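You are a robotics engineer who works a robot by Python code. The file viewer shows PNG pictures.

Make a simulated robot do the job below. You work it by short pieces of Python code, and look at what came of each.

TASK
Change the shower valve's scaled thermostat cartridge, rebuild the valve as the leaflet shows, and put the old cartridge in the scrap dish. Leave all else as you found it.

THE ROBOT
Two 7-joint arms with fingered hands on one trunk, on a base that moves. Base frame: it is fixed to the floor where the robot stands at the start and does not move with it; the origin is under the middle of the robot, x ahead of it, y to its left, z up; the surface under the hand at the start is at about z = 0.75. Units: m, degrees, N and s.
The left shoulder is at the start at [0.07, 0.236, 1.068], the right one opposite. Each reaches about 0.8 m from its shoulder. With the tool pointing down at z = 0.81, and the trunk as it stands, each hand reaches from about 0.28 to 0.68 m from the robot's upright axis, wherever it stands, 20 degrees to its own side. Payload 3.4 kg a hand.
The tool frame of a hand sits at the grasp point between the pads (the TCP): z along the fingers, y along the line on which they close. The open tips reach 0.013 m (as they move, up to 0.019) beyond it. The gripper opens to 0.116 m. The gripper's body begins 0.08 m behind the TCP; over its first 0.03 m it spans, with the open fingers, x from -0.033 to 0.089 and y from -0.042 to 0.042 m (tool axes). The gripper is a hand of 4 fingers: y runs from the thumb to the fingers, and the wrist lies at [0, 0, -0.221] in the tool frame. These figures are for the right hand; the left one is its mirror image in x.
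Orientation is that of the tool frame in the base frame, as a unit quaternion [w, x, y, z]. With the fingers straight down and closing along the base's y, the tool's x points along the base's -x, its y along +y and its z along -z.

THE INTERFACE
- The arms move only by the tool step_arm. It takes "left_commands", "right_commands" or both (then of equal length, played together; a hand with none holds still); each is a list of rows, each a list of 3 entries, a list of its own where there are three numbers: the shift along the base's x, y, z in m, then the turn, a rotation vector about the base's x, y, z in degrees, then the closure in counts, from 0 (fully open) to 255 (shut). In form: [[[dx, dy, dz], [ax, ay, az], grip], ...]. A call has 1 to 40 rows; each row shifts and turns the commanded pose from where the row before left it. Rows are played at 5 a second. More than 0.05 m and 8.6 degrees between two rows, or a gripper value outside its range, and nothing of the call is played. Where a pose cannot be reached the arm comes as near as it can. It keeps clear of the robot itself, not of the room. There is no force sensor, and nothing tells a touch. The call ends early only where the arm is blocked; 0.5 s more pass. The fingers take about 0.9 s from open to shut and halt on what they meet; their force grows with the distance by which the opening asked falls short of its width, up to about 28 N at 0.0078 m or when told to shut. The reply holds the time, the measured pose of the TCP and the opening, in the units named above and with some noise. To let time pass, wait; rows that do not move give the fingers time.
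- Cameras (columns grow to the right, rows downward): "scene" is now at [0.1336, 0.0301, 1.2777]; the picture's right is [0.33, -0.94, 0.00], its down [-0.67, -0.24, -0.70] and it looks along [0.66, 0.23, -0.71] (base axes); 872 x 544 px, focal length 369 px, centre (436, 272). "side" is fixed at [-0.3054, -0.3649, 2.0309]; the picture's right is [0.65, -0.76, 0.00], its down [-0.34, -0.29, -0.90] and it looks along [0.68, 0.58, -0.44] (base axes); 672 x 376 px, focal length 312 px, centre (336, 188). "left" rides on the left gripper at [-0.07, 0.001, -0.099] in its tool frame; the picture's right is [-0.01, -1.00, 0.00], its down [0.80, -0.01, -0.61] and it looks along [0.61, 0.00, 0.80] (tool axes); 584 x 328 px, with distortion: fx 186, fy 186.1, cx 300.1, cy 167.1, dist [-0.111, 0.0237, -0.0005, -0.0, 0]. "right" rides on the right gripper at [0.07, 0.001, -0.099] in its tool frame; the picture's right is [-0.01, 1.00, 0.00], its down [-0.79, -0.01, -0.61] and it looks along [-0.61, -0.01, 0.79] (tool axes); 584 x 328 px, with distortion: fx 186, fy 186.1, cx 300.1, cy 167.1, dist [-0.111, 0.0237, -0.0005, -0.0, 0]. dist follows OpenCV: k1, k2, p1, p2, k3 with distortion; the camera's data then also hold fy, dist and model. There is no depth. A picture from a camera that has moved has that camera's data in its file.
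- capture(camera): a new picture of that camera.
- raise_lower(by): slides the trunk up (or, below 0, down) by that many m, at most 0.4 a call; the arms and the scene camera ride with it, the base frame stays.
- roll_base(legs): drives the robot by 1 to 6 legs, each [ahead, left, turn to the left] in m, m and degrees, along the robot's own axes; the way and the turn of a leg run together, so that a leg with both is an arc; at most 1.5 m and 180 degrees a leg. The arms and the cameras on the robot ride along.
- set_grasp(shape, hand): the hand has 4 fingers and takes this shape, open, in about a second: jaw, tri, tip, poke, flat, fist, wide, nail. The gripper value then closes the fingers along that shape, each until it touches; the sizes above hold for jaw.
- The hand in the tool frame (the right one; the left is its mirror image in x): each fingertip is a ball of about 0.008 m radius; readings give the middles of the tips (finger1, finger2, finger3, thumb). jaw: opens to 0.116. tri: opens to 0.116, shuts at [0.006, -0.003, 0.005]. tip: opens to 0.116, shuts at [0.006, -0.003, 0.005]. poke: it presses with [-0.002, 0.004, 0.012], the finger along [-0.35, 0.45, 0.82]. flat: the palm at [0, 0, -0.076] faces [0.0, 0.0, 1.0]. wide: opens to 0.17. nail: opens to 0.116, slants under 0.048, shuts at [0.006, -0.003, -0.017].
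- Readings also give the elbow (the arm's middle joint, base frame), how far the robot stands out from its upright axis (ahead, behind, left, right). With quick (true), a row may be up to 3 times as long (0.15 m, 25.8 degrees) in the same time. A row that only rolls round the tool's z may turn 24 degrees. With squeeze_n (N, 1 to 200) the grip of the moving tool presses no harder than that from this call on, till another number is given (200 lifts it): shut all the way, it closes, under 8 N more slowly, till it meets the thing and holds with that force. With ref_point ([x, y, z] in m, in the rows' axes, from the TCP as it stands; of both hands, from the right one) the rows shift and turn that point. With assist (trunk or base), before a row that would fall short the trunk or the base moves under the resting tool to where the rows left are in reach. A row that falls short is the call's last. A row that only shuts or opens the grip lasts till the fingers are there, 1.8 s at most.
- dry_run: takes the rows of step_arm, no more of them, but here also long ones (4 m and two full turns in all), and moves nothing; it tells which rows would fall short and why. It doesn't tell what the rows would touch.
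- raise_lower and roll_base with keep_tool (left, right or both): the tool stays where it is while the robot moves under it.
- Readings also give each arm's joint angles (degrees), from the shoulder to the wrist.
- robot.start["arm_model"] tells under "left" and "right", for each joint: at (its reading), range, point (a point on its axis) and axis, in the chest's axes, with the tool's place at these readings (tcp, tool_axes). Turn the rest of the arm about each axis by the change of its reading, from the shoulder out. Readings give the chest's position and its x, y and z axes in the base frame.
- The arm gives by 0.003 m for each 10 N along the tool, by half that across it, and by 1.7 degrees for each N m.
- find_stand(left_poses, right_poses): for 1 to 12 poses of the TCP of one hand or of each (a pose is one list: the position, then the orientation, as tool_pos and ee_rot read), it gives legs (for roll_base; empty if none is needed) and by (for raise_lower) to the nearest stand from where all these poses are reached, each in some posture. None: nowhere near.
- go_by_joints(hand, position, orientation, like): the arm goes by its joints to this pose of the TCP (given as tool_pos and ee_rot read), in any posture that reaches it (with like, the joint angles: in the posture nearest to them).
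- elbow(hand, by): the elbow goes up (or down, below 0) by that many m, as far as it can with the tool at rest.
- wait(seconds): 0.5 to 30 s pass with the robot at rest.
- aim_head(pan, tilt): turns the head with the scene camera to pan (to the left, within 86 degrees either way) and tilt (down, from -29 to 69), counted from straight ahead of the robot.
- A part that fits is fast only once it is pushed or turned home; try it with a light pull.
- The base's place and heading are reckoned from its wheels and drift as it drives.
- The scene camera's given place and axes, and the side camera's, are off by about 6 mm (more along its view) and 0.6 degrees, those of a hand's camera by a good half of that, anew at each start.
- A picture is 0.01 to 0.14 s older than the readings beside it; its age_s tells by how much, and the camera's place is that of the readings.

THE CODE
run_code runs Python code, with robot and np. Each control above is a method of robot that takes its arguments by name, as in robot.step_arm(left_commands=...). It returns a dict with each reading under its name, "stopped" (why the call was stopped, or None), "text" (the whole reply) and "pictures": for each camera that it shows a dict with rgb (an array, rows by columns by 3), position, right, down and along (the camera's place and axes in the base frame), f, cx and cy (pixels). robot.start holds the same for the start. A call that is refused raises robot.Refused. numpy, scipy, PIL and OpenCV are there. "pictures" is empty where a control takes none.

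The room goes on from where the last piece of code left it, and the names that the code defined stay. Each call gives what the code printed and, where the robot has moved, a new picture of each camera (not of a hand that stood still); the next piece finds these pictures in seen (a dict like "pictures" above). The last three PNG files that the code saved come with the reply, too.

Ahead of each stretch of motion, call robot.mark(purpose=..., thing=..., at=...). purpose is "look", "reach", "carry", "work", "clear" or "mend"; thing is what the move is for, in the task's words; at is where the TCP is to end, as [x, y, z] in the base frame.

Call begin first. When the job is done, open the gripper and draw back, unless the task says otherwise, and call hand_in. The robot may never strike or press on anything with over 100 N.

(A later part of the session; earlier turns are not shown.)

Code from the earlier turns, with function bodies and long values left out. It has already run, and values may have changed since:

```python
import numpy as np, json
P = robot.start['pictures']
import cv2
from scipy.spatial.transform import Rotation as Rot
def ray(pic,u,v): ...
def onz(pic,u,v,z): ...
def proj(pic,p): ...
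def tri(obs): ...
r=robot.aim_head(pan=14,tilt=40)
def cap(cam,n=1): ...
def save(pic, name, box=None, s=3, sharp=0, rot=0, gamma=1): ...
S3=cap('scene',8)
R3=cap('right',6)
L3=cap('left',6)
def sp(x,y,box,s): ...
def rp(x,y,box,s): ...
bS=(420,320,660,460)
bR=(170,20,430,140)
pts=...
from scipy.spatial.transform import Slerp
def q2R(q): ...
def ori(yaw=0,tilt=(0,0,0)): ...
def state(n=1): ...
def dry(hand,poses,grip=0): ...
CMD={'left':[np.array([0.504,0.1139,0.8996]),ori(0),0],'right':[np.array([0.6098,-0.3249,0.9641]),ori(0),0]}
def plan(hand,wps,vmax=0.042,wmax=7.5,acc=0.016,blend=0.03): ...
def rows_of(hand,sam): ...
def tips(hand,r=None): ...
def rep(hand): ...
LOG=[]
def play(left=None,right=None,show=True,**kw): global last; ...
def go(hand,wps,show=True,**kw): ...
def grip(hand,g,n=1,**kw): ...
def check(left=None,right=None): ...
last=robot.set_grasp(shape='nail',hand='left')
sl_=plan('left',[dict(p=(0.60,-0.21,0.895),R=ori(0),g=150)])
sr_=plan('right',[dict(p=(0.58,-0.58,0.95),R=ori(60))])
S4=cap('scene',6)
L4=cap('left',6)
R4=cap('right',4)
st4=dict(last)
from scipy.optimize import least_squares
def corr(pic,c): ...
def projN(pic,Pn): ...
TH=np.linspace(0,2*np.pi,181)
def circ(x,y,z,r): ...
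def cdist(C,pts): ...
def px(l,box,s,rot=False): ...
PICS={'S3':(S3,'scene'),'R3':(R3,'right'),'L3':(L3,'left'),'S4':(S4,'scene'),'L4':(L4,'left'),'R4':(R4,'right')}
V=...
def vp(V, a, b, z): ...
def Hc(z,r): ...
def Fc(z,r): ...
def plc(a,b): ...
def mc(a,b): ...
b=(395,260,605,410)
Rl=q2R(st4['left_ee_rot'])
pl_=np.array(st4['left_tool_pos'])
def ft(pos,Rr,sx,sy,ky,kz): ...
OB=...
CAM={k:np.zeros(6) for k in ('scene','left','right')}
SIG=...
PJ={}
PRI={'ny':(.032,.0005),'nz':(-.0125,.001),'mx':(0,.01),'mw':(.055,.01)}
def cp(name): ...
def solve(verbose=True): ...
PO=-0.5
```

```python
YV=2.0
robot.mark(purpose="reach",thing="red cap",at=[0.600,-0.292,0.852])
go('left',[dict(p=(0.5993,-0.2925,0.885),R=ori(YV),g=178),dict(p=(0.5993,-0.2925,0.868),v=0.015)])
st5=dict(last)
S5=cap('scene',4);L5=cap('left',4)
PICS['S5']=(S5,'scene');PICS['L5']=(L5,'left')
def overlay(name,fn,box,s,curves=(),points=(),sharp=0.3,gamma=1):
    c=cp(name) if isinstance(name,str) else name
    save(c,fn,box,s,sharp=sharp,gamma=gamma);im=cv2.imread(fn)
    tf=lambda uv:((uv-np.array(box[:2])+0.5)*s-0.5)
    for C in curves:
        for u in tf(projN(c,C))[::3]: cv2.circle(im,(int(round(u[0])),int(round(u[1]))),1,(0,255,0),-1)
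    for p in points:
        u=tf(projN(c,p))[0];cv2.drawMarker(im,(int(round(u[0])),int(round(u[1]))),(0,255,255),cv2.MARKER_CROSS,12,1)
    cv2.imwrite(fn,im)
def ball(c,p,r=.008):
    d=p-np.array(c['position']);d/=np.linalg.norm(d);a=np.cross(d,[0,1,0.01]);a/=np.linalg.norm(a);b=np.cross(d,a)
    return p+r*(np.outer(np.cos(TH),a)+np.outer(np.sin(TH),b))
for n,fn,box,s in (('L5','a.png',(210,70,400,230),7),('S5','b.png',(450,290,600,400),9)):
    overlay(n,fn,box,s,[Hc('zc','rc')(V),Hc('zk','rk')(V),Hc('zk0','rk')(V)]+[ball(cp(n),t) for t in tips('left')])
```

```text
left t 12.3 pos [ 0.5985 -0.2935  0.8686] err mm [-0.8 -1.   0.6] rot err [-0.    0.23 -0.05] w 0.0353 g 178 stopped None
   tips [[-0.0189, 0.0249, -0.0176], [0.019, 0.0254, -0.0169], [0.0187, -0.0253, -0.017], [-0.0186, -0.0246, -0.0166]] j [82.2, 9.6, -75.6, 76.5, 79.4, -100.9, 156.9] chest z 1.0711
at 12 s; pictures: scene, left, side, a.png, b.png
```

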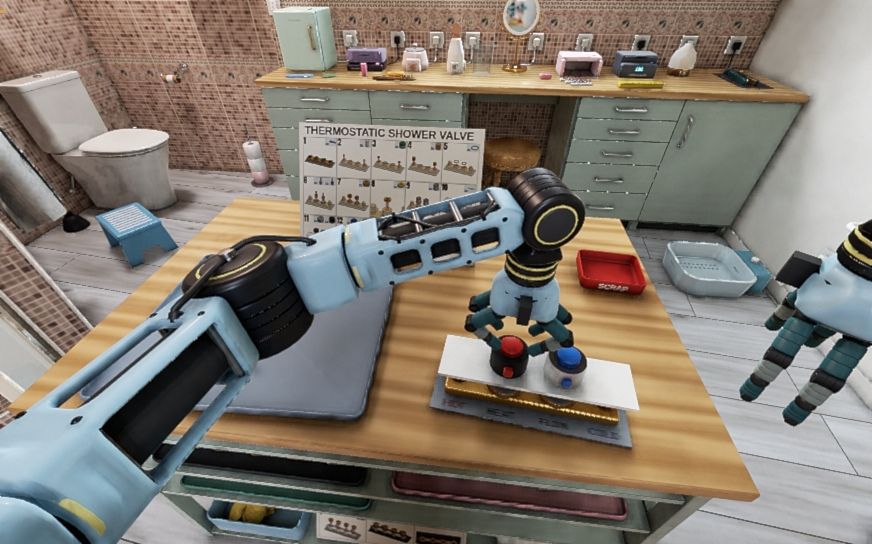

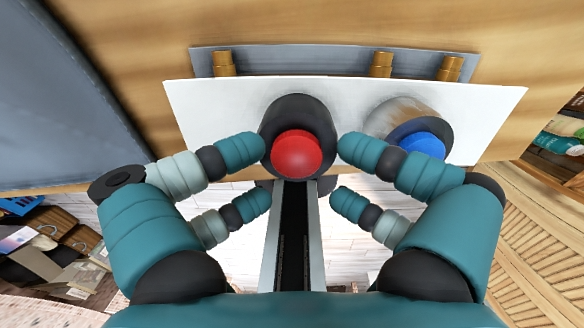

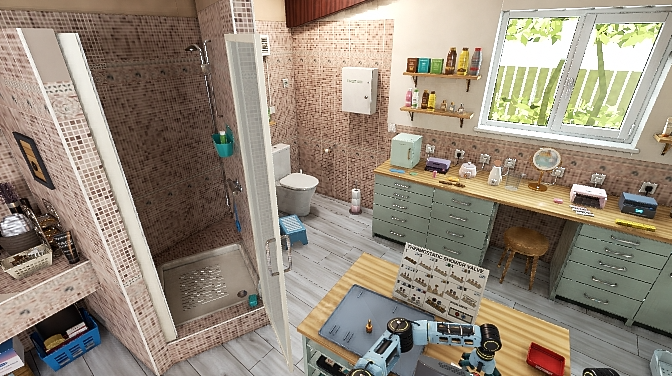

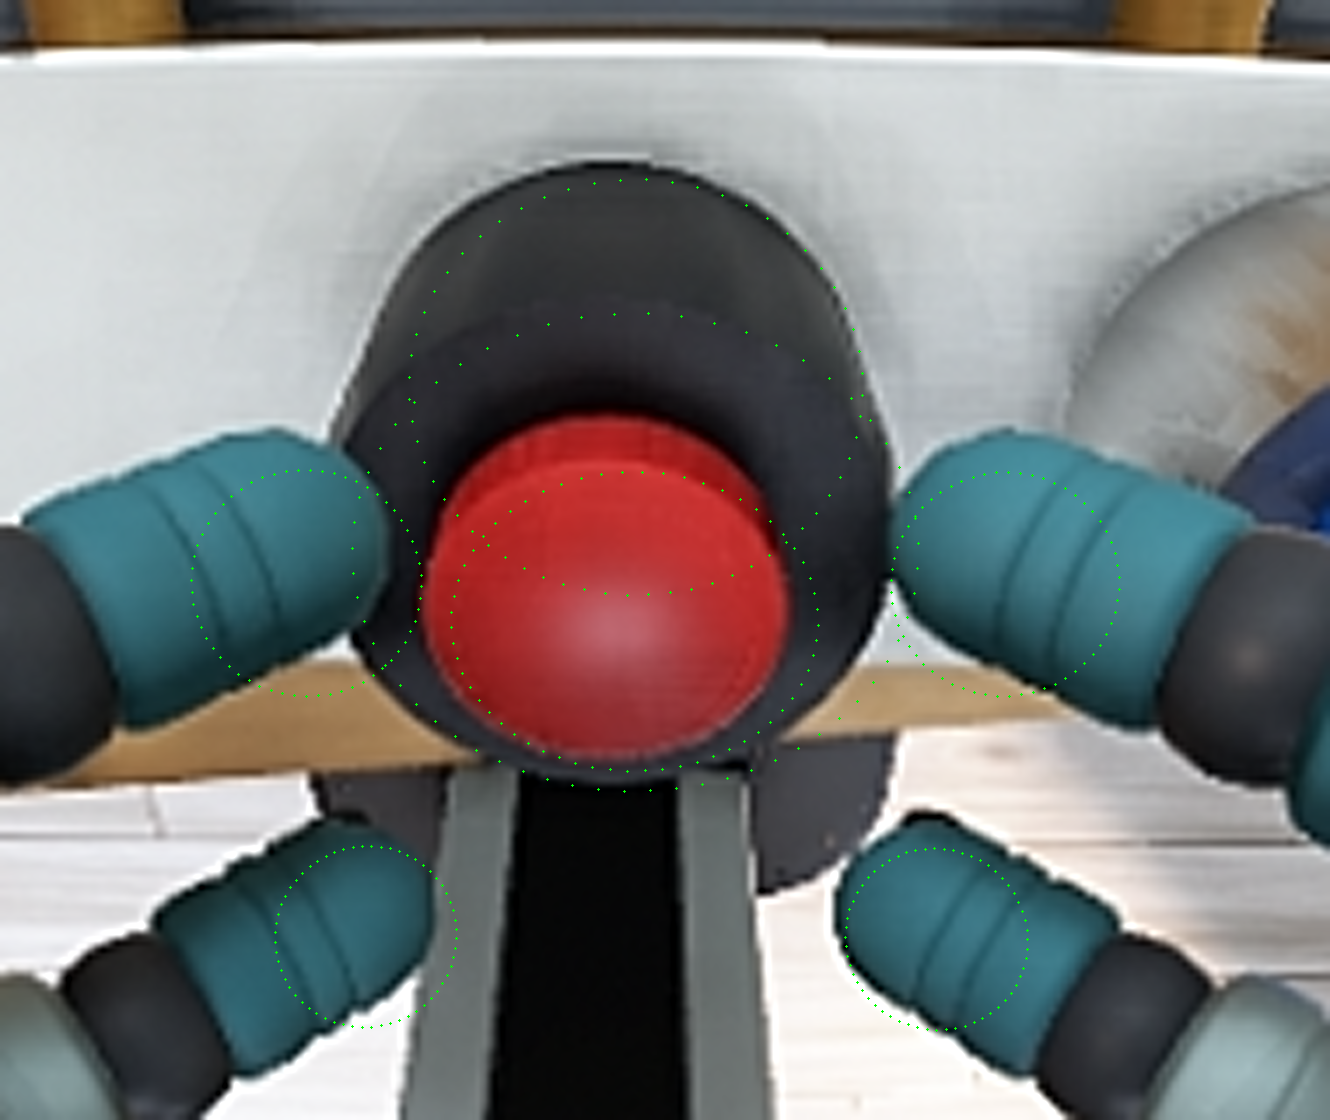

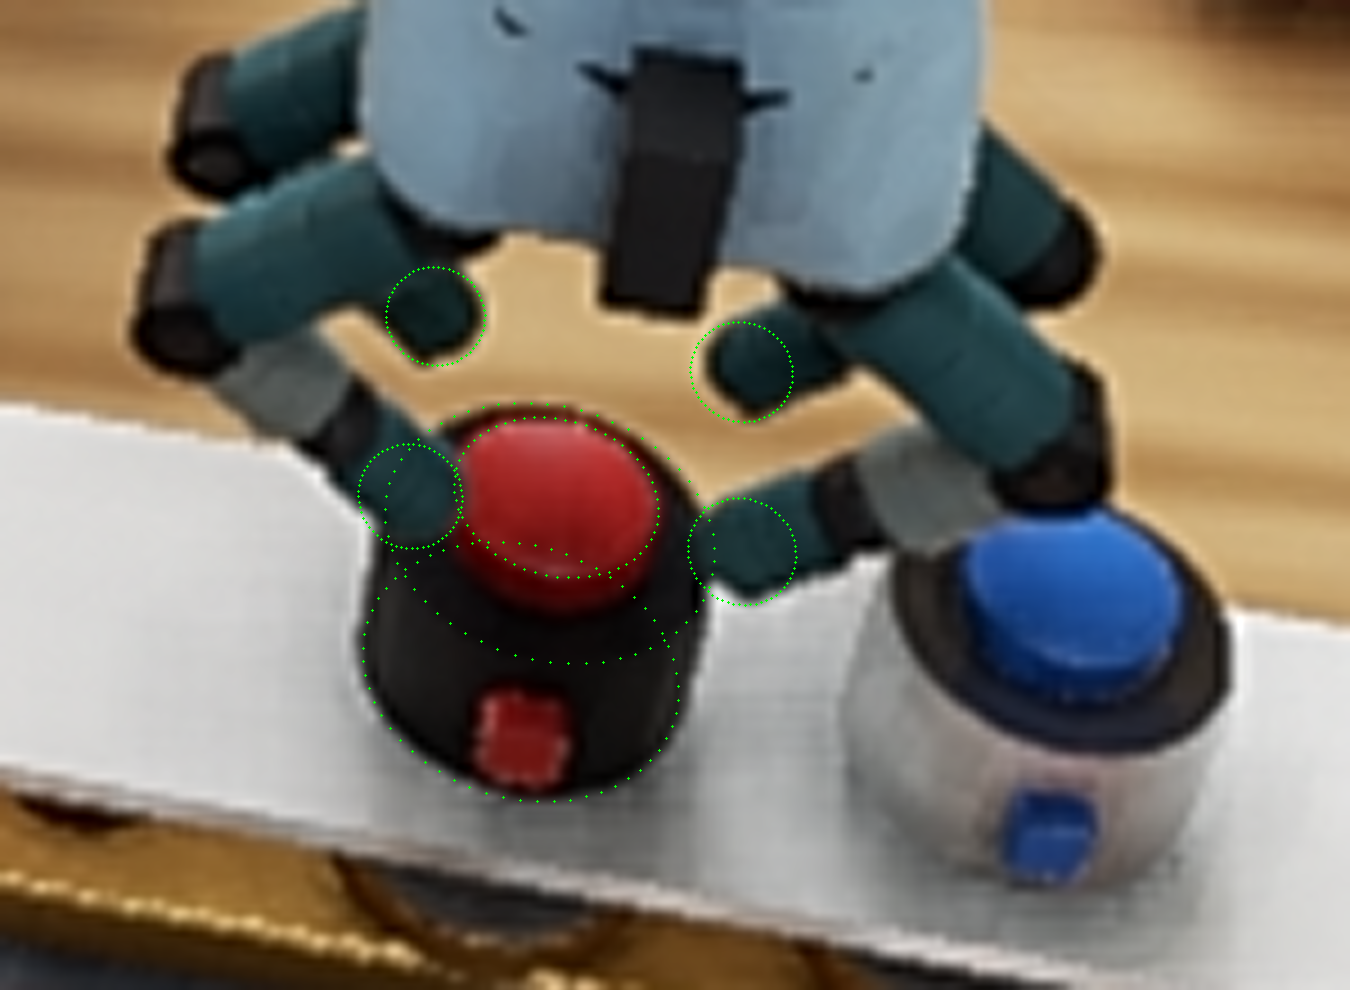

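```python
def camM(p): return np.array([p['right'],p['down'],p['along']],float).T
def mount(pic,st,h):
    Rr=q2R(st[h+'_ee_rot']);return Rr.inv().apply(np.array(pic['position'])-np.array(st[h+'_tool_pos'])),np.degrees((Rr.inv()*Rot.from_matrix(camM(pic))).as_rotvec())
print(mount(P['left'],robot.start,'left'));print(mount(L3,r,'left'));print(mount(L4,st4,'left'));print(mount(L5,st5,'left'))
print(mount(P['right'],robot.start,'right'));print(mount(R3,r,'right'));print(mount(R4,st4,'right'))
for i in range(4):
    p=robot.capture(camera='left')['pictures']['left'];print(p['position'],p['along'],p['right'])
print(seen['left']['position'],seen['left']['along'])
print(PJ)
```

```text
(array([-0.0705,  0.0012, -0.0989]), array([-29.3436,  29.3873, -87.0036]))
(array([-0.0718,  0.0013, -0.0978]), array([-29.2706,  29.4911, -86.9453]))
(array([-0.0689,  0.0005, -0.0982]), array([-29.2347,  29.4955, -86.9541]))
(array([-0.0711,  0.002 , -0.0978]), array([-29.3073,  29.389 , -87.0569]))
(array([ 0.0706, -0.0001, -0.1006]), array([-29.0658, -29.6057,  86.9954]))
(array([ 0.0703, -0.0017, -0.0996]), array([-29.0692, -29.4342,  86.8514]))
(array([ 0.0694,  0.    , -0.0987]), array([-29.1461, -29.5503,  86.8954]))
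[ 0.6699 -0.2891  0.9661] [-0.6105 -0.0247 -0.7916] [ 0.0435 -0.999  -0.0024]
[ 0.6699 -0.2891  0.9661] [-0.6105 -0.0247 -0.7916] [ 0.0435 -0.999  -0.0024]
[ 0.6699 -0.2891  0.9661] [-0.6105 -0.0247 -0.7916] [ 0.0435 -0.999  -0.0024]
[ 0.6699 -0.2891  0.9661] [-0.6105 -0.0247 -0.7916] [ 0.0435 -0.999  -0.0024]
[ 0.6699 -0.2891  0.9661] [-0.6105 -0.0247 -0.7916]
{'L4': array([ 0.    , -0.    ,  0.0001, -0.0001, -0.0003,  0.0001]), 'R3': array([ 0.    ,  0.    , -0.0001,  0.0001,  0.0001, -0.0001]), 'S3': array([-0.    , -0.    ,  0.    ,  0.0004, -0.0002,  0.0003]), 'S4': array([ 0.    ,  0.    , -0.    , -0.0003,  0.0001, -0.0005])}
at 12 s; pictures: none, as the robot has not moved
```

```python
for p in (S3,S4,S5): print(p['position'],p['along'],p['right'])
MT={'left':(np.array([-0.0703,0.001,-0.0985]),Rot.from_rotvec(np.radians([-29.29,29.44,-86.99]))),'right':(np.array([0.0701,0.0005,-0.0993]),Rot.from_rotvec(np.radians([-29.09,-29.53,86.91])))}
def tcp_from_cam(pic,h):
    Rr=Rot.from_matrix(camM(pic))*MT[h][1].inv();return np.array(pic['position'])-Rr.apply(MT[h][0]),Rr
def cam_at(pic,h,p,Rr):
    q=dict(pic);q['position']=p+Rr.apply(MT[h][0]);q['right'],q['down'],q['along']=(Rr*MT[h][1]).as_matrix().T;q['tcp']=p;q['R']=Rr;return q
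def fuse(pic,h,st,cmd=None):
    p1,R1=tcp_from_cam(pic,h);ps=[p1,np.array(st[h+'_tool_pos'])];Rs=[R1,q2R(st[h+'_ee_rot'])]
    if cmd is not None: ps.append(np.array(cmd))
    return cam_at(pic,h,np.mean(ps,0),Rot.concatenate(Rs).mean())
PICS['L4']=(fuse(L4,'left',st4,(0.60,-0.21,0.895)),'left');PICS['L5']=(fuse(L5,'left',st5,(0.5993,-0.2925,0.868)),'left')
PICS['L3']=(fuse(L3,'left',r),'left');PICS['R3']=(fuse(R3,'right',r),'right');PICS['R4']=(fuse(R4,'right',st4),'right')
PICS['LT']=(cam_at(L5,'left',np.zeros(3),Rot.identity()),'left');PICS['RT']=(cam_at(R3,'right',np.zeros(3),Rot.identity()),'right')
for n in ('L3','L4','L5'): print(n,PICS[n][0]['tcp'])
overlay('LT','a.png',(150,100,450,220),5,[ball(cp('LT'),np.array(t)) for t in st5['left_fingertips']])
q=dict(cp('LT'));q['rgb']=L3['rgb']
overlay(q,'b.png',(150,100,450,220),5,[ball(q,np.array(t)) for t in r['left_fingertips']])
overlay('RT','c.png',(150,100,450,220),5,[ball(cp('RT'),np.array(t)) for t in r['right_fingertips']])
```

```text
[ 0.2421 -0.2647  1.2861] [ 0.742   0.1848 -0.6444] [ 0.2422 -0.9702  0.0007]
[ 0.2424 -0.2674  1.2885] [ 0.7419  0.1862 -0.6442] [ 0.2423 -0.9702 -0.0015]
[ 0.2426 -0.2679  1.2885] [ 0.7418  0.1865 -0.6442] [ 0.2423 -0.9702 -0.0018]
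L3 [0.5047 0.114  0.8993]
L4 [ 0.6002 -0.2095  0.8956]
L5 [ 0.599  -0.2928  0.8681]
at 12 s; pictures: a.png, b.png, c.png
```

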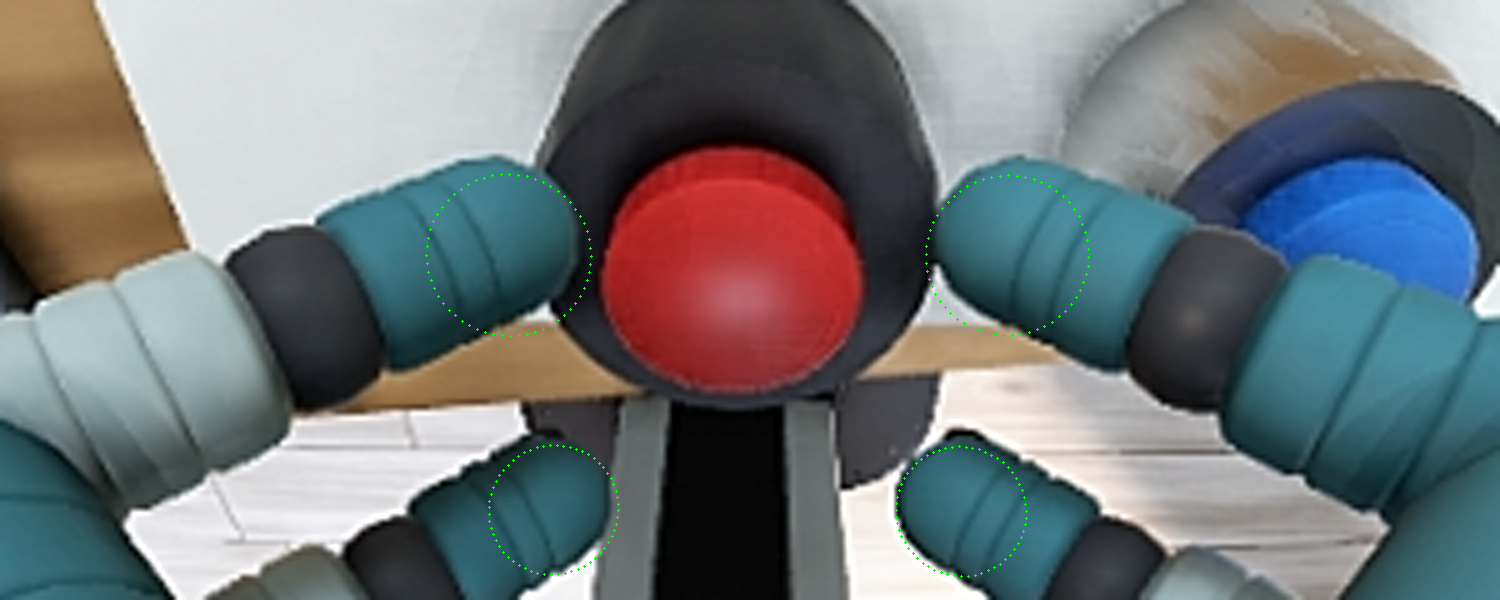

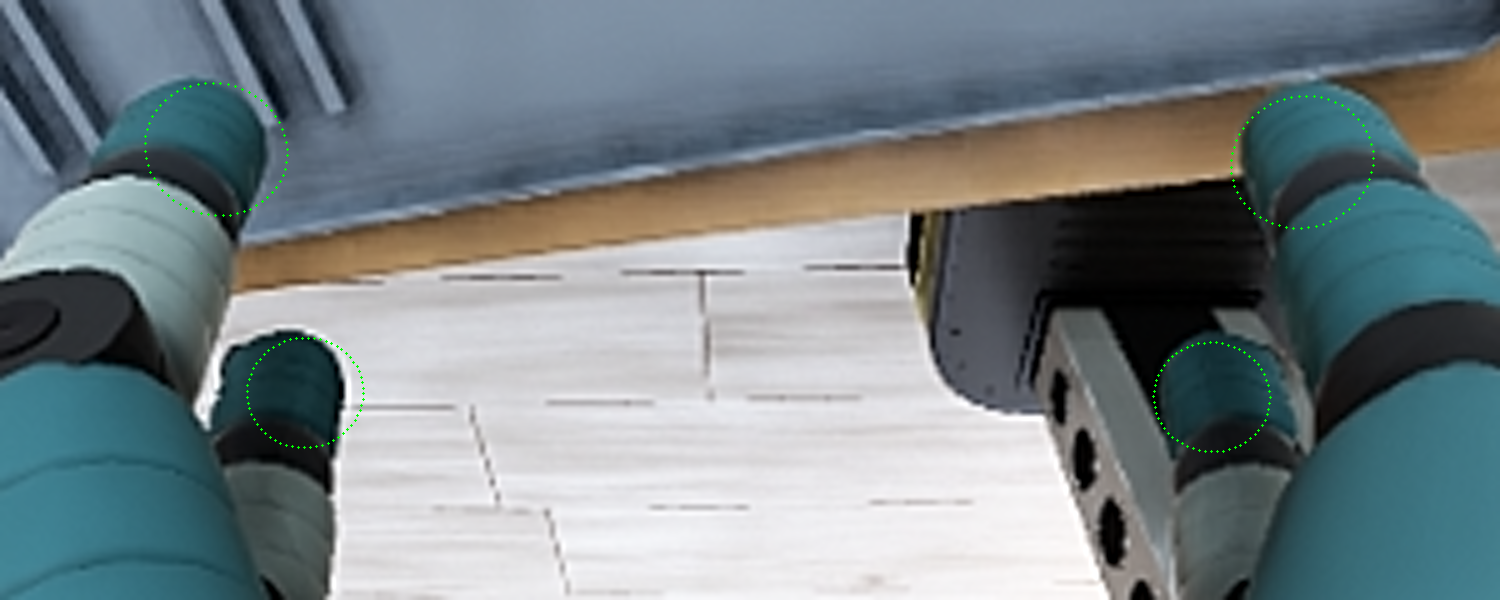

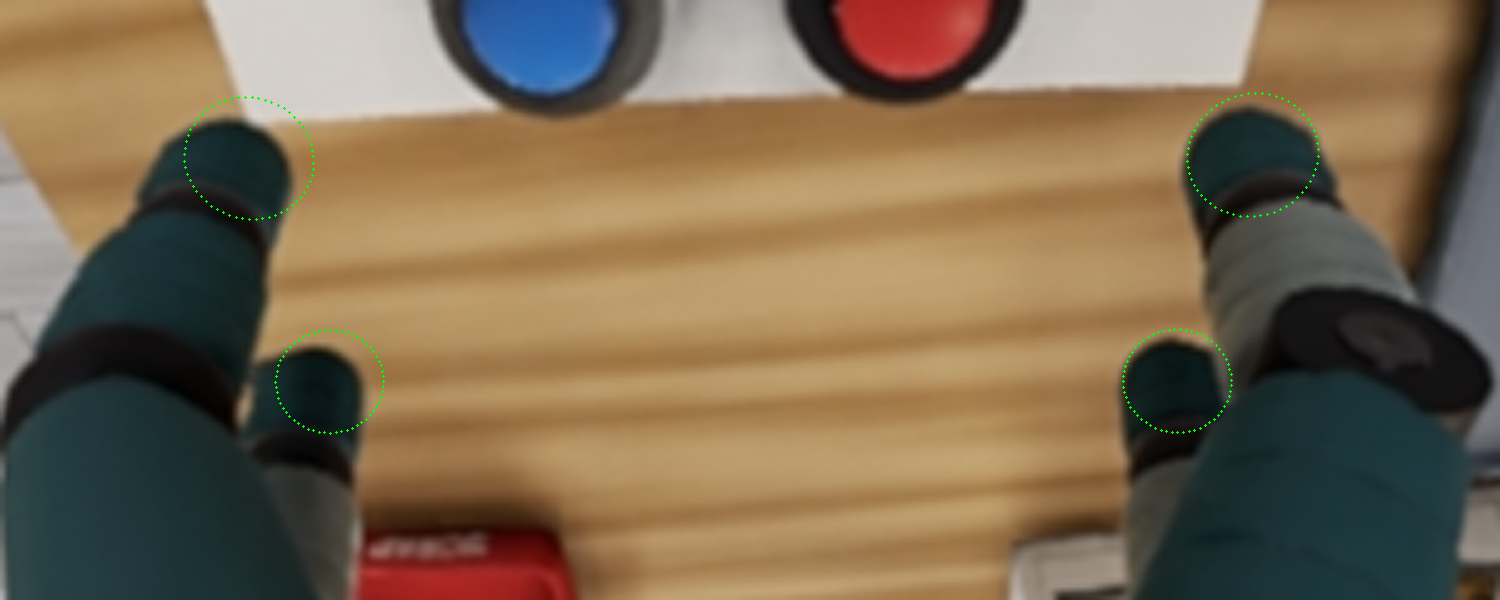

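```python
OB=[o for o in OB if not (o[0]=='L4' and o[2].__qualname__.startswith('ft'))]
b=(150,100,450,220);V['rb']=.0073;PRI['rb']=(.0075,.0005);PRI['ny']=(.0285,.001)
def bl(n,p): 
    c0=cp(n);return lambda V:ball(c0,np.array(p),V['rb'])
OB+=[('LT','c',bl('LT',(-.019,.025,-.017)),px([(500,156),(540,168),(570,200),(579,240),(565,280)],b,5),1),
('LT','c',bl('LT',(-.019,-.025,-.017)),px([(1020,156),(975,168),(945,200),(935,240),(950,280)],b,5),1),
('LT','c',bl('LT',(.019,.025,-.017)),px([(580,445),(603,470),(611,500),(600,535)],b,5),1),
('LT','c',bl('LT',(.019,-.025,-.017)),px([(930,447),(907,470),(899,500),(910,540)],b,5),1),
('LT','c',bl('LT',(-.019,.066,.005)),px([(195,78),(235,86),(260,112),(267,145)],b,5),.8),
('LT','c',bl('LT',(-.019,-.066,.005)),px([(1305,80),(1270,92),(1247,120),(1240,155)],b,5),.8),
('LT','c',bl('LT',(.019,.066,.005)),px([(290,331),(325,343),(343,375)],b,5),.8),
('LT','c',bl('LT',(.019,-.066,.005)),px([(1220,334),(1185,346),(1163,378)],b,5),.8),
('RT','c',bl('RT',(.019,-.066,.005)),px([(230,120),(265,130),(285,155),(291,180)],b,5),.8),
('RT','c',bl('RT',(.019,.066,.005)),px([(1248,109),(1212,120),(1190,148),(1184,175)],b,5),.8),
('RT','c',bl('RT',(-.019,-.066,.005)),px([(312,348),(345,360),(361,390)],b,5),.8),
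('RT','c',bl('RT',(-.019,.066,.005)),px([(1172,340),(1138,352),(1122,382)],b,5),.8)]
b=(210,70,400,230)
OB+=[('L5','c',Hc('zc','rc'),px([(425,600),(450,530),(520,475),(605,458),(700,477),(765,530),(789,605),(760,685),(690,740),(605,757),(520,738),(450,680)],b,7),.7),
('L5','c',Hc('zk','rc'),px([(470,470),(530,430),(607,415),(690,432),(750,475)],b,7),.7),
('L5','c',Hc('zk','rk'),px([(610,293),(892,520),(860,660),(780,735),(605,785),(440,740),(360,650)],b,7),.8),
('L5','c',Hc('zk0','rk'),px([(420,250),(500,185),(610,160),(720,185),(810,260)],b,7),.7),
('L5','p',plc(1,1),np.array([[163,79.5]]),1),('L5','p',plc(1,-1),np.array([[528.5,86]]),1)]
import inspect
def solve(verbose=True):
    keys=list(V);cams=list(CAM);pn=sorted({o[0] for o in OB})
    x0=np.r_[[V[k] for k in keys],np.concatenate([CAM[c] for c in cams]),np.concatenate([PJ.get(n,np.zeros(6)) for n in pn])]
    sj={n:(np.r_[[.0006]*3,[np.radians(.08)]*3] if n not in('LT','RT') else np.r_[[2e-5]*3,[1e-4]*3]) for n in pn}
    def un(x):
        for i,k in enumerate(keys): V[k]=float(x[i])
        o=len(keys)
        for c in cams: CAM[c]=x[o:o+6].copy();o+=6
        for n in pn: PJ[n]=x[o:o+6].copy();o+=6
    def res(x,det=False):
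        un(x);C={n:cp(n) for n in pn};out=[]
        for n,kind,f,uv,sg in OB:
            e=(cdist(projN(C[n],f(V)),uv) if kind=='c' else (projN(C[n],f(V))-uv).ravel());out.append(e/sg)
            if det and np.abs(e).max()>2*sg: print(n,kind,uv[0].round(),np.round(e,1))
        out+= [CAM[c]/SIG[c] for c in cams]+[PJ[n]/sj[n] for n in pn]+[[(V[k]-m)/s] for k,(m,s) in PRI.items()]
        return np.concatenate(out)
    s=least_squares(res,x0,x_scale=0.001,loss='soft_l1',f_scale=2,max_nfev=15);e=res(s.x,verbose)
    sd=np.sqrt(np.diag(np.linalg.pinv(s.jac.T@s.jac)))
    if verbose:
        print('rms',np.sqrt(np.mean(e**2)));print(', '.join(f"{k}={V[k]:.4f}({sd[i]*1000:.1f})" for i,k in enumerate(keys)))
        for c in cams: print(c,np.round(CAM[c][:3]*1000,1),np.round(np.degrees(CAM[c][3:]),2))
solve()
print(vp(V,0,-V['sp'],0),PJ['L5'])
```

```text
L4 c [478. 147.] [ 0.1 -0.4 -1.1 -1.6 -0.6  0.7 -0.2 -0.6 -0.8 -0.9 -0.5 -0.1]
L4 c [392. 135.] [ 2.5  1.3  0.5 -0.1 -0.2  0.   0.8  2.2]
rms 0.6581303567358775
hx=0.5989(0.5), hy=-0.2901(0.4), yaw=0.0346(2.5), sp=0.0799(0.4), zp=0.8234(1.1), zk0=0.8230(1.1), zk=0.8600(0.8), zc=0.8681(0.7), rk=0.0264(0.2), rc=0.0160(0.1), pw=0.0381(0.3), pl=0.1403(0.7), zm=0.7538(2.3), mw=0.0550(7.1), ml=0.1498(1.1), mx=0.0000(7.1), ny=0.0291(0.5), nz=-0.0125(0.8), rb=0.0076(0.2)
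scene [ 0.5 -1.2 -0.9] [ 0.16 -0.15 -0.26]
left [0.3 0.7 7.2] [-0.01 -0.22  0.25]
right [ 2.  -1.4 -2.3] [0.1  0.03 0.08]
[ 0.6016 -0.3699  0.    ] [-0.0001  0.0004 -0.0001 -0.0005  0.     -0.0002]
at 12 s; pictures: none, as the robot has not moved
```

```python
H=np.array([0.5990,-0.2901]);F=np.array([0.6017,-0.3700])
go('left',[dict(p=(*H,0.862),g=194,v=0.008),dict(p=(*H,0.8505),v=0.006)])
a=cap('left',1)
grip('left',255,squeeze_n=12)
b_=cap('left',2)
save(a,'a.png',(210,90,400,240),6);save(b_,'b.png',(210,90,400,240),6)
save(cap('scene',3),'c.png',(450,290,600,400),8)
```

```text
left t 13.3 pos [ 0.5992 -0.2894  0.8514] err mm [0.2 0.7 0.9] rot err [-0.    0.23 -0.05] w 0.0278 g 194 stopped None
   tips [[-0.0192, 0.0209, -0.0184], [0.0191, 0.0213, -0.0174], [0.018, -0.021, -0.0185], [-0.019, -0.0227, -0.0178]] j [82.1, 10.8, -78.1, 77.4, 80.2, -98.4, 157.0] chest z 1.0671
left t 14.2 pos [ 0.5984 -0.2906  0.8518] err mm [-0.6 -0.5  1.3] rot err [-0.    0.23 -0.05] w 0.0113 g 255 stopped None
   tips [[-0.0191, 0.0134, -0.0183], [0.0186, 0.0132, -0.0176], [0.0191, -0.0135, -0.0176], [-0.019, -0.0144, -0.018]] j [82.1, 10.8, -78.1, 77.5, 80.2, -98.4, 157.1] chest z 1.0671
at 14 s; pictures: scene, left, side, a.png, b.png, c.png
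```

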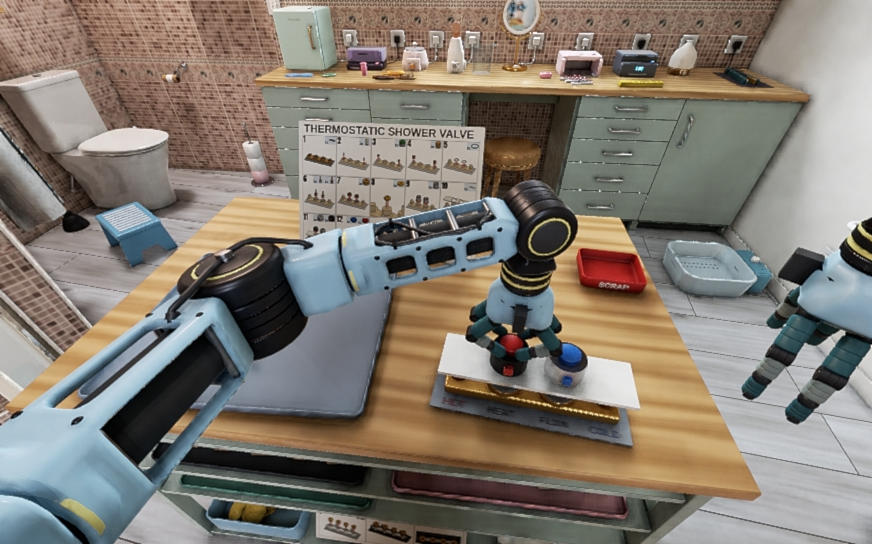

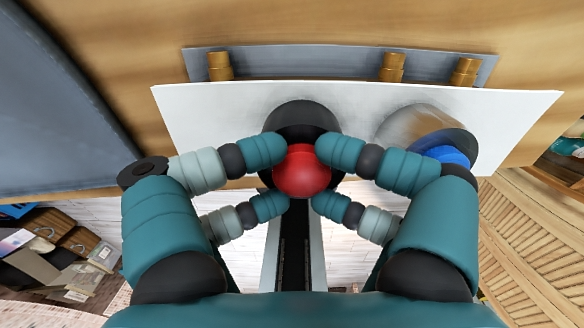

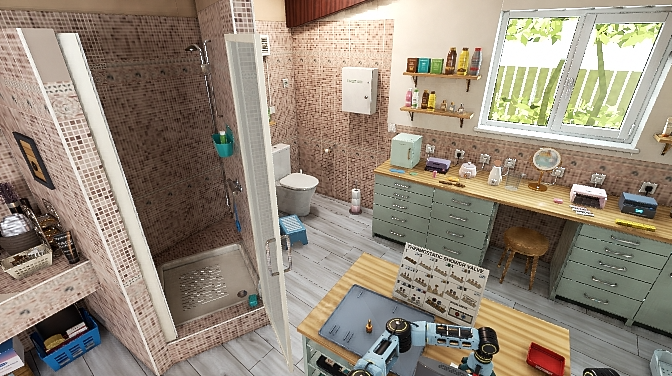

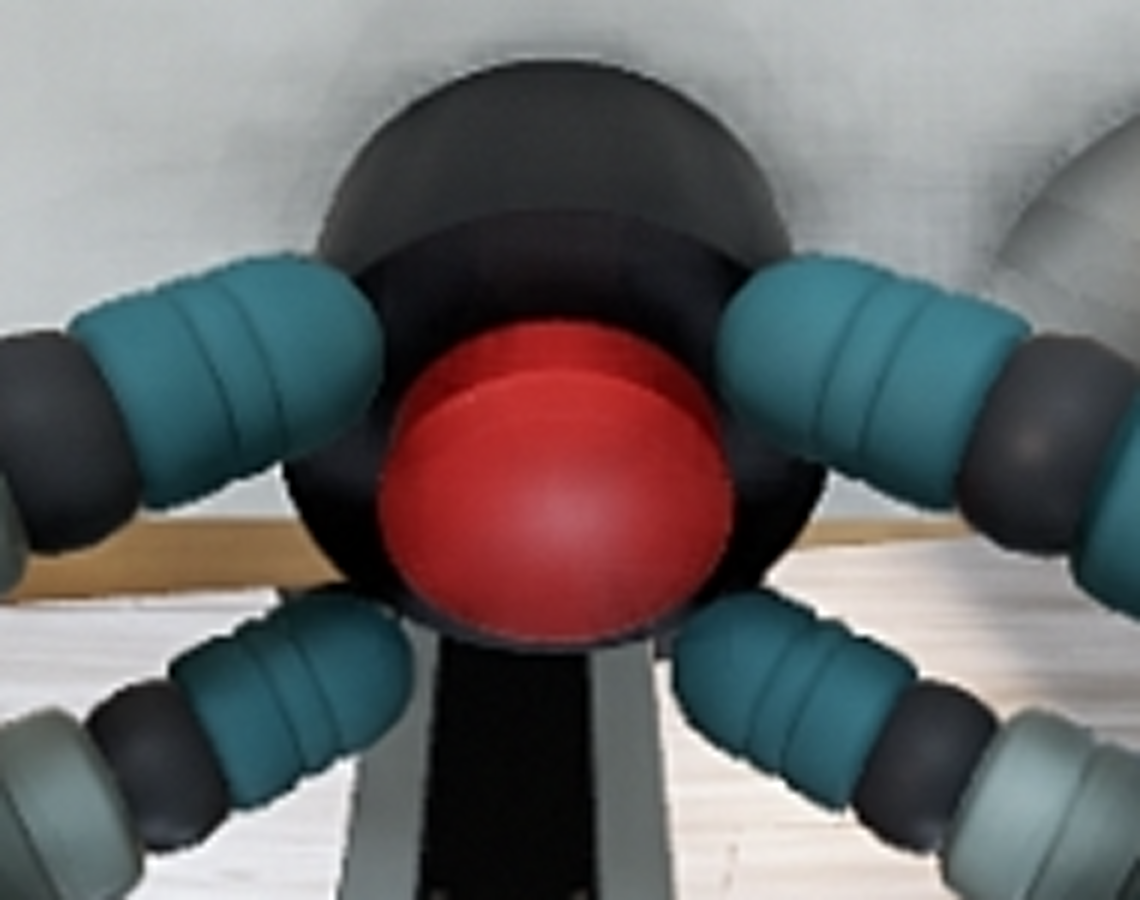

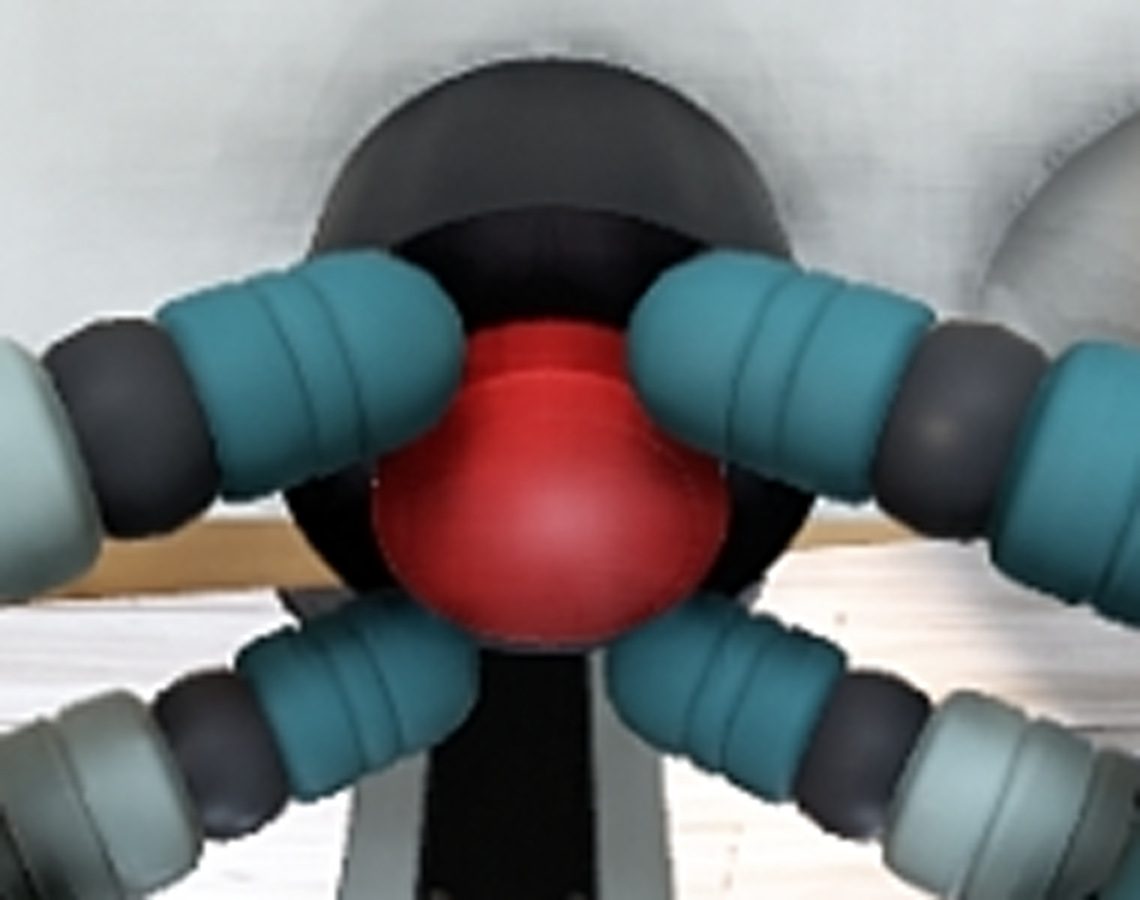

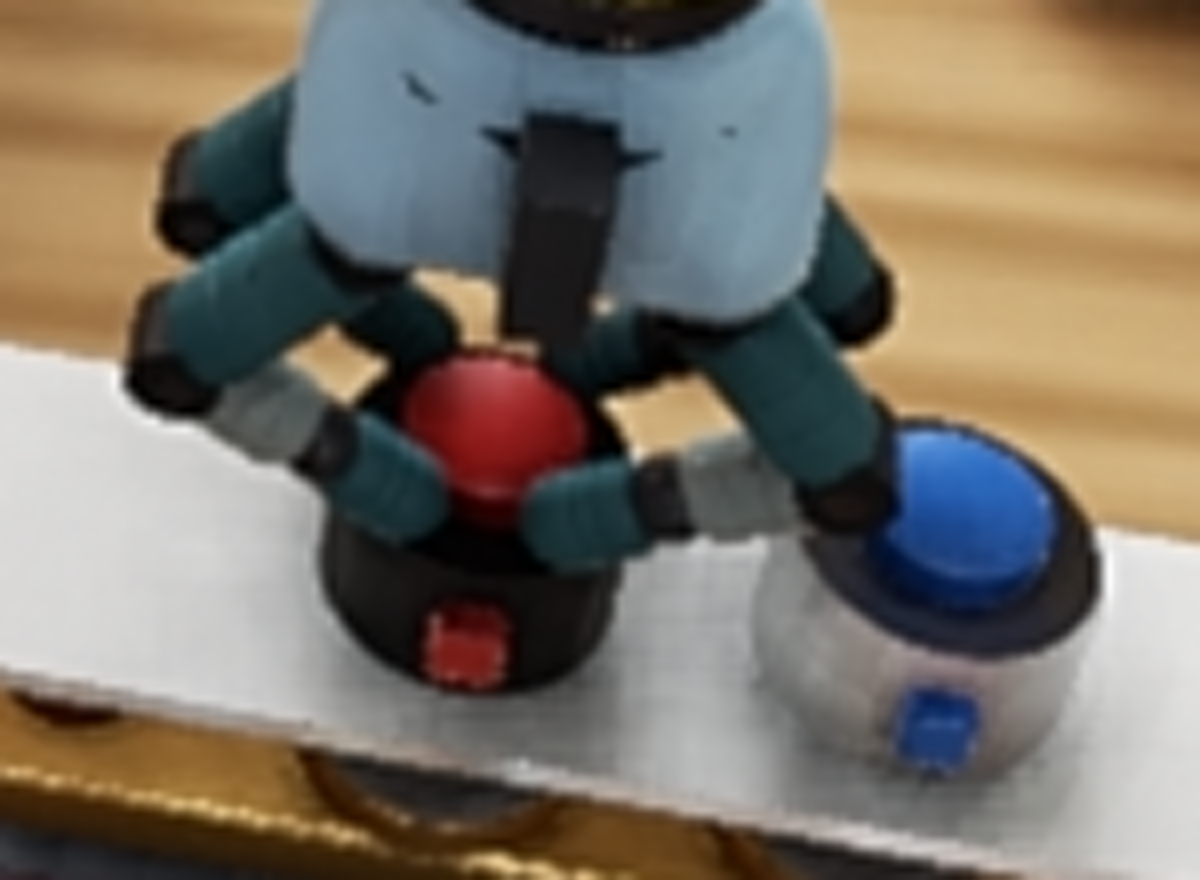

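```python
Gred=cap('left',3)
bL=(120,0,300,150);bS3=(70,240,410,430);cL=cp('L3');cS=cp('S3')
def triC(obs): return tri([(c,u-PO,v-PO) for c,(u,v) in obs])
def onzC(c,uv,z): return onz(c,uv[0]-PO,uv[1]-PO,z)
for n,a,b in [('A1far',(120,700),(293,465)),('A1near',(278,940),(203,565)),('A2far',(205,675),(336,467)),('B1far',(460,603),(456,475)),('B1near',(588,872),(380,577)),('B2far',(558,577),(502,477)),('B2near',(682,855),(425,581))]:
    p,e=triC([(cL,sp(*a,bL,7)),(cS,sp(*b,bS3,4))]);print(n,p,np.round(e,4),onzC(cL,sp(*a,bL,7),0.759))
robot.mark(purpose="work",thing="red cap",at=[0.599,-0.290,0.875])
go('left',[dict(p=(*H,0.860),v=0.003),dict(p=(*H,0.875),v=0.008)])
L6=cap('left',3);S6=cap('scene',3)
save(L6,'a.png',(210,70,400,240),6);save(S6,'b.png',(450,290,600,400),8,gamma=0.7)
```

```text
A1far [0.5035 0.3293 0.76  ] [0.0014 0.0014] [0.5027 0.3321 0.759 ]
A1near [0.4524 0.3192 0.7617] [0. 0.] [0.451  0.3216 0.759 ]
A2far [0.5072 0.3099 0.7599] [0.0011 0.0011] [0.5066 0.312  0.759 ]
B1far [0.5171 0.2564 0.7587] [0.0004 0.0004] [0.517  0.2567 0.759 ]
B1near [0.4658 0.2458 0.7612] [0.0004 0.0004] [0.4646 0.2475 0.759 ]
B2far [0.521  0.2364 0.7589] [0.0008 0.0008] [0.5206 0.2371 0.759 ]
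B2near [0.4688 0.2261 0.7613] [0.0001 0.0001] [0.4678 0.2272 0.759 ]
left t 15.9 pos [ 0.5992 -0.2927  0.8739] err mm [ 0.2 -2.6 -1.1] rot err [-0.    0.23 -0.05] w 0.008 g 255 stopped None
   tips [[-0.0182, 0.0117, -0.0183], [0.0186, 0.0104, -0.0178], [0.0192, -0.0097, -0.0178], [-0.0188, -0.012, -0.0182]] j [84.1, 9.9, -76.4, 76.5, 81.4, -100.8, 157.1] chest z 1.0671
at 16 s; pictures: scene, left, side, a.png, b.png
```

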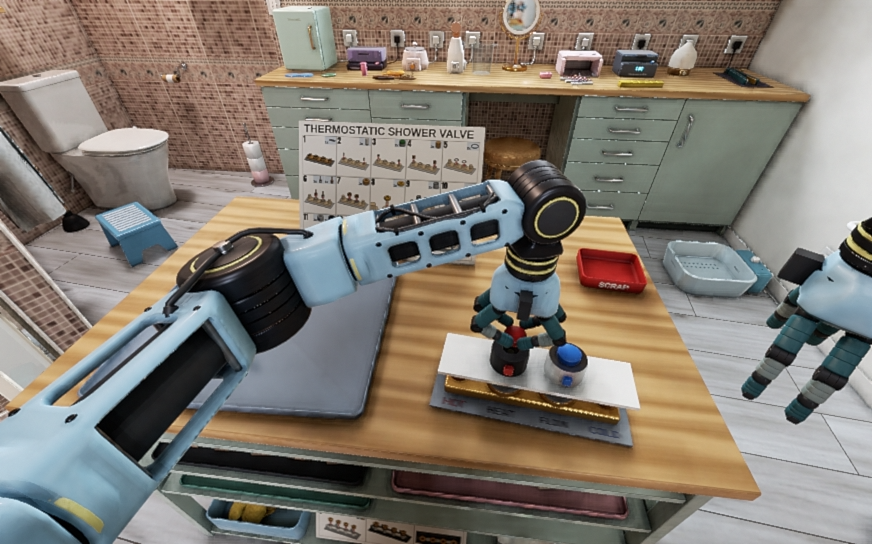

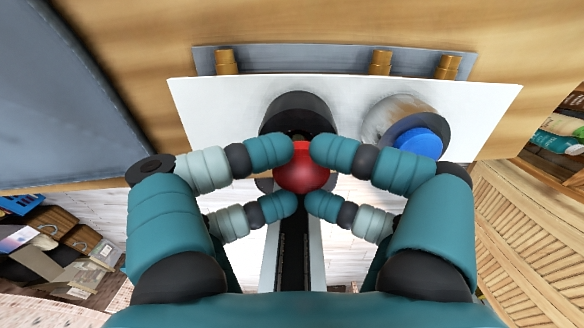

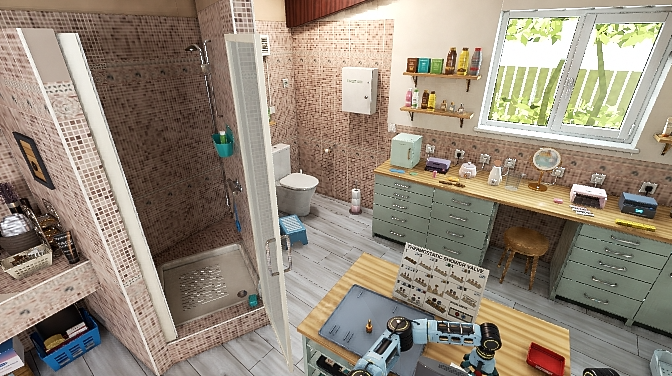

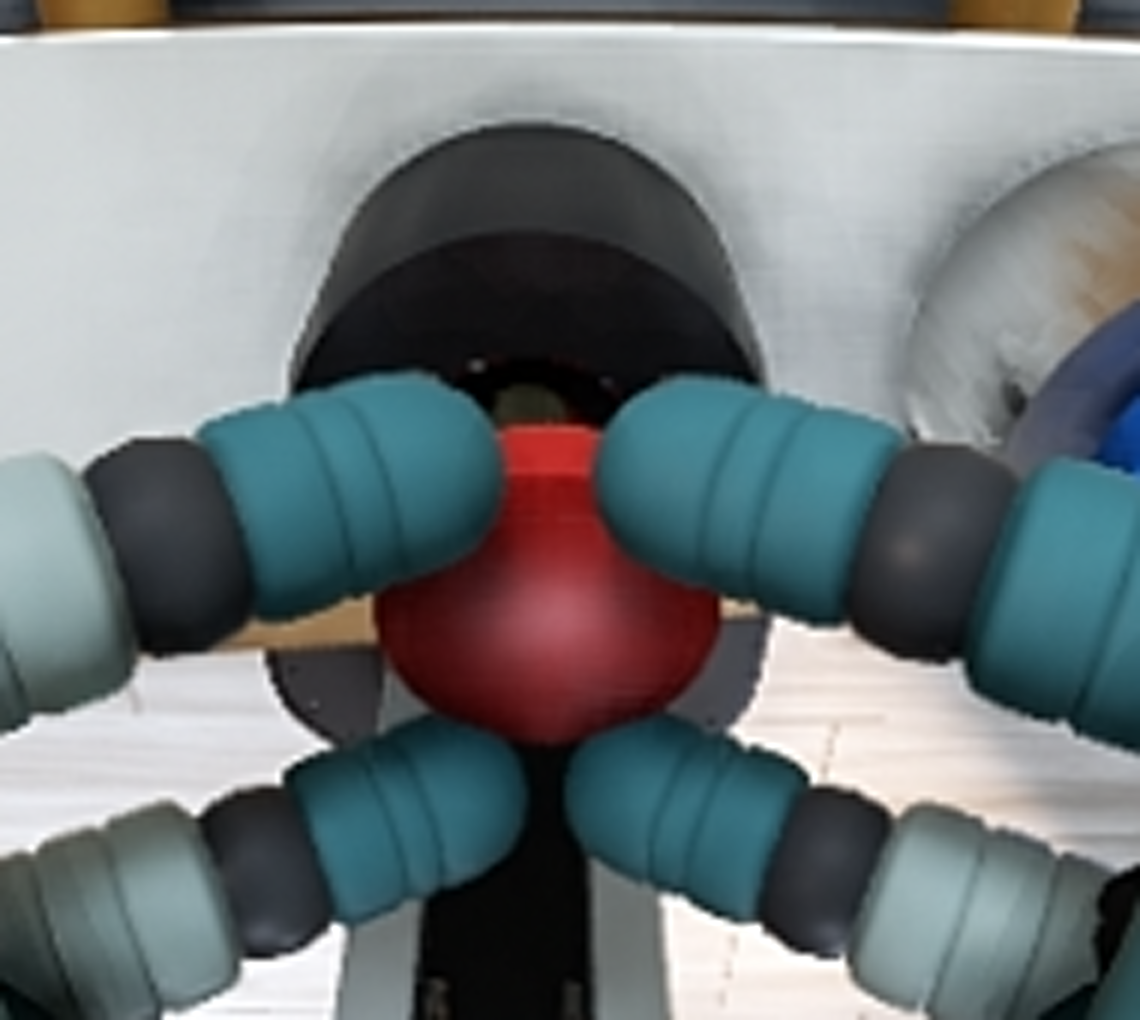

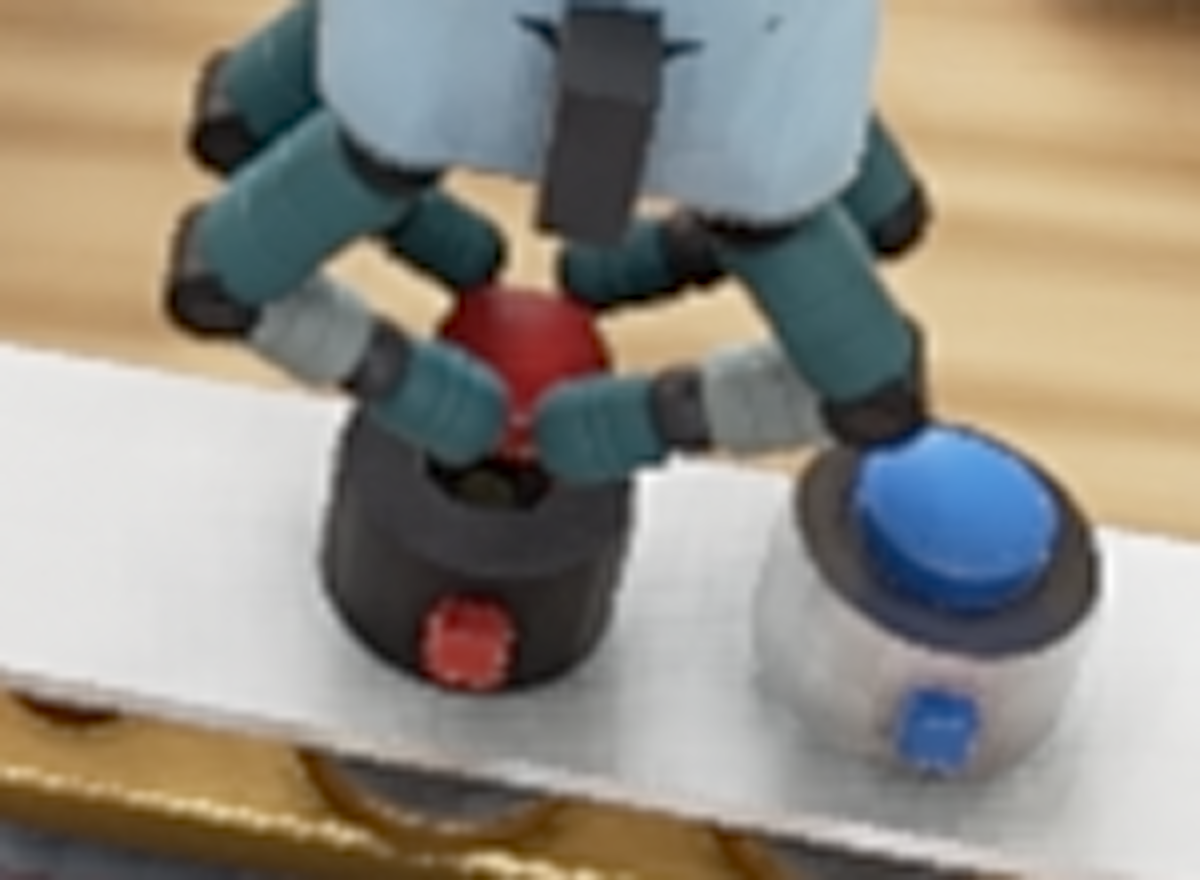

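```python
R6=cap('right',6);save(R6,'a.png',(300,170,420,270),10,sharp=0.8,gamma=0.7,rot=2)
L6b=cap('left',3);print(np.abs(L6b['rgb']-L6['rgb'])[120:200,260:340].mean())
save(L6b,'b.png',(260,100,340,180),14,gamma=0.5)
```

```text
0.5777951388888889
at 16 s; pictures: a.png, b.png
```

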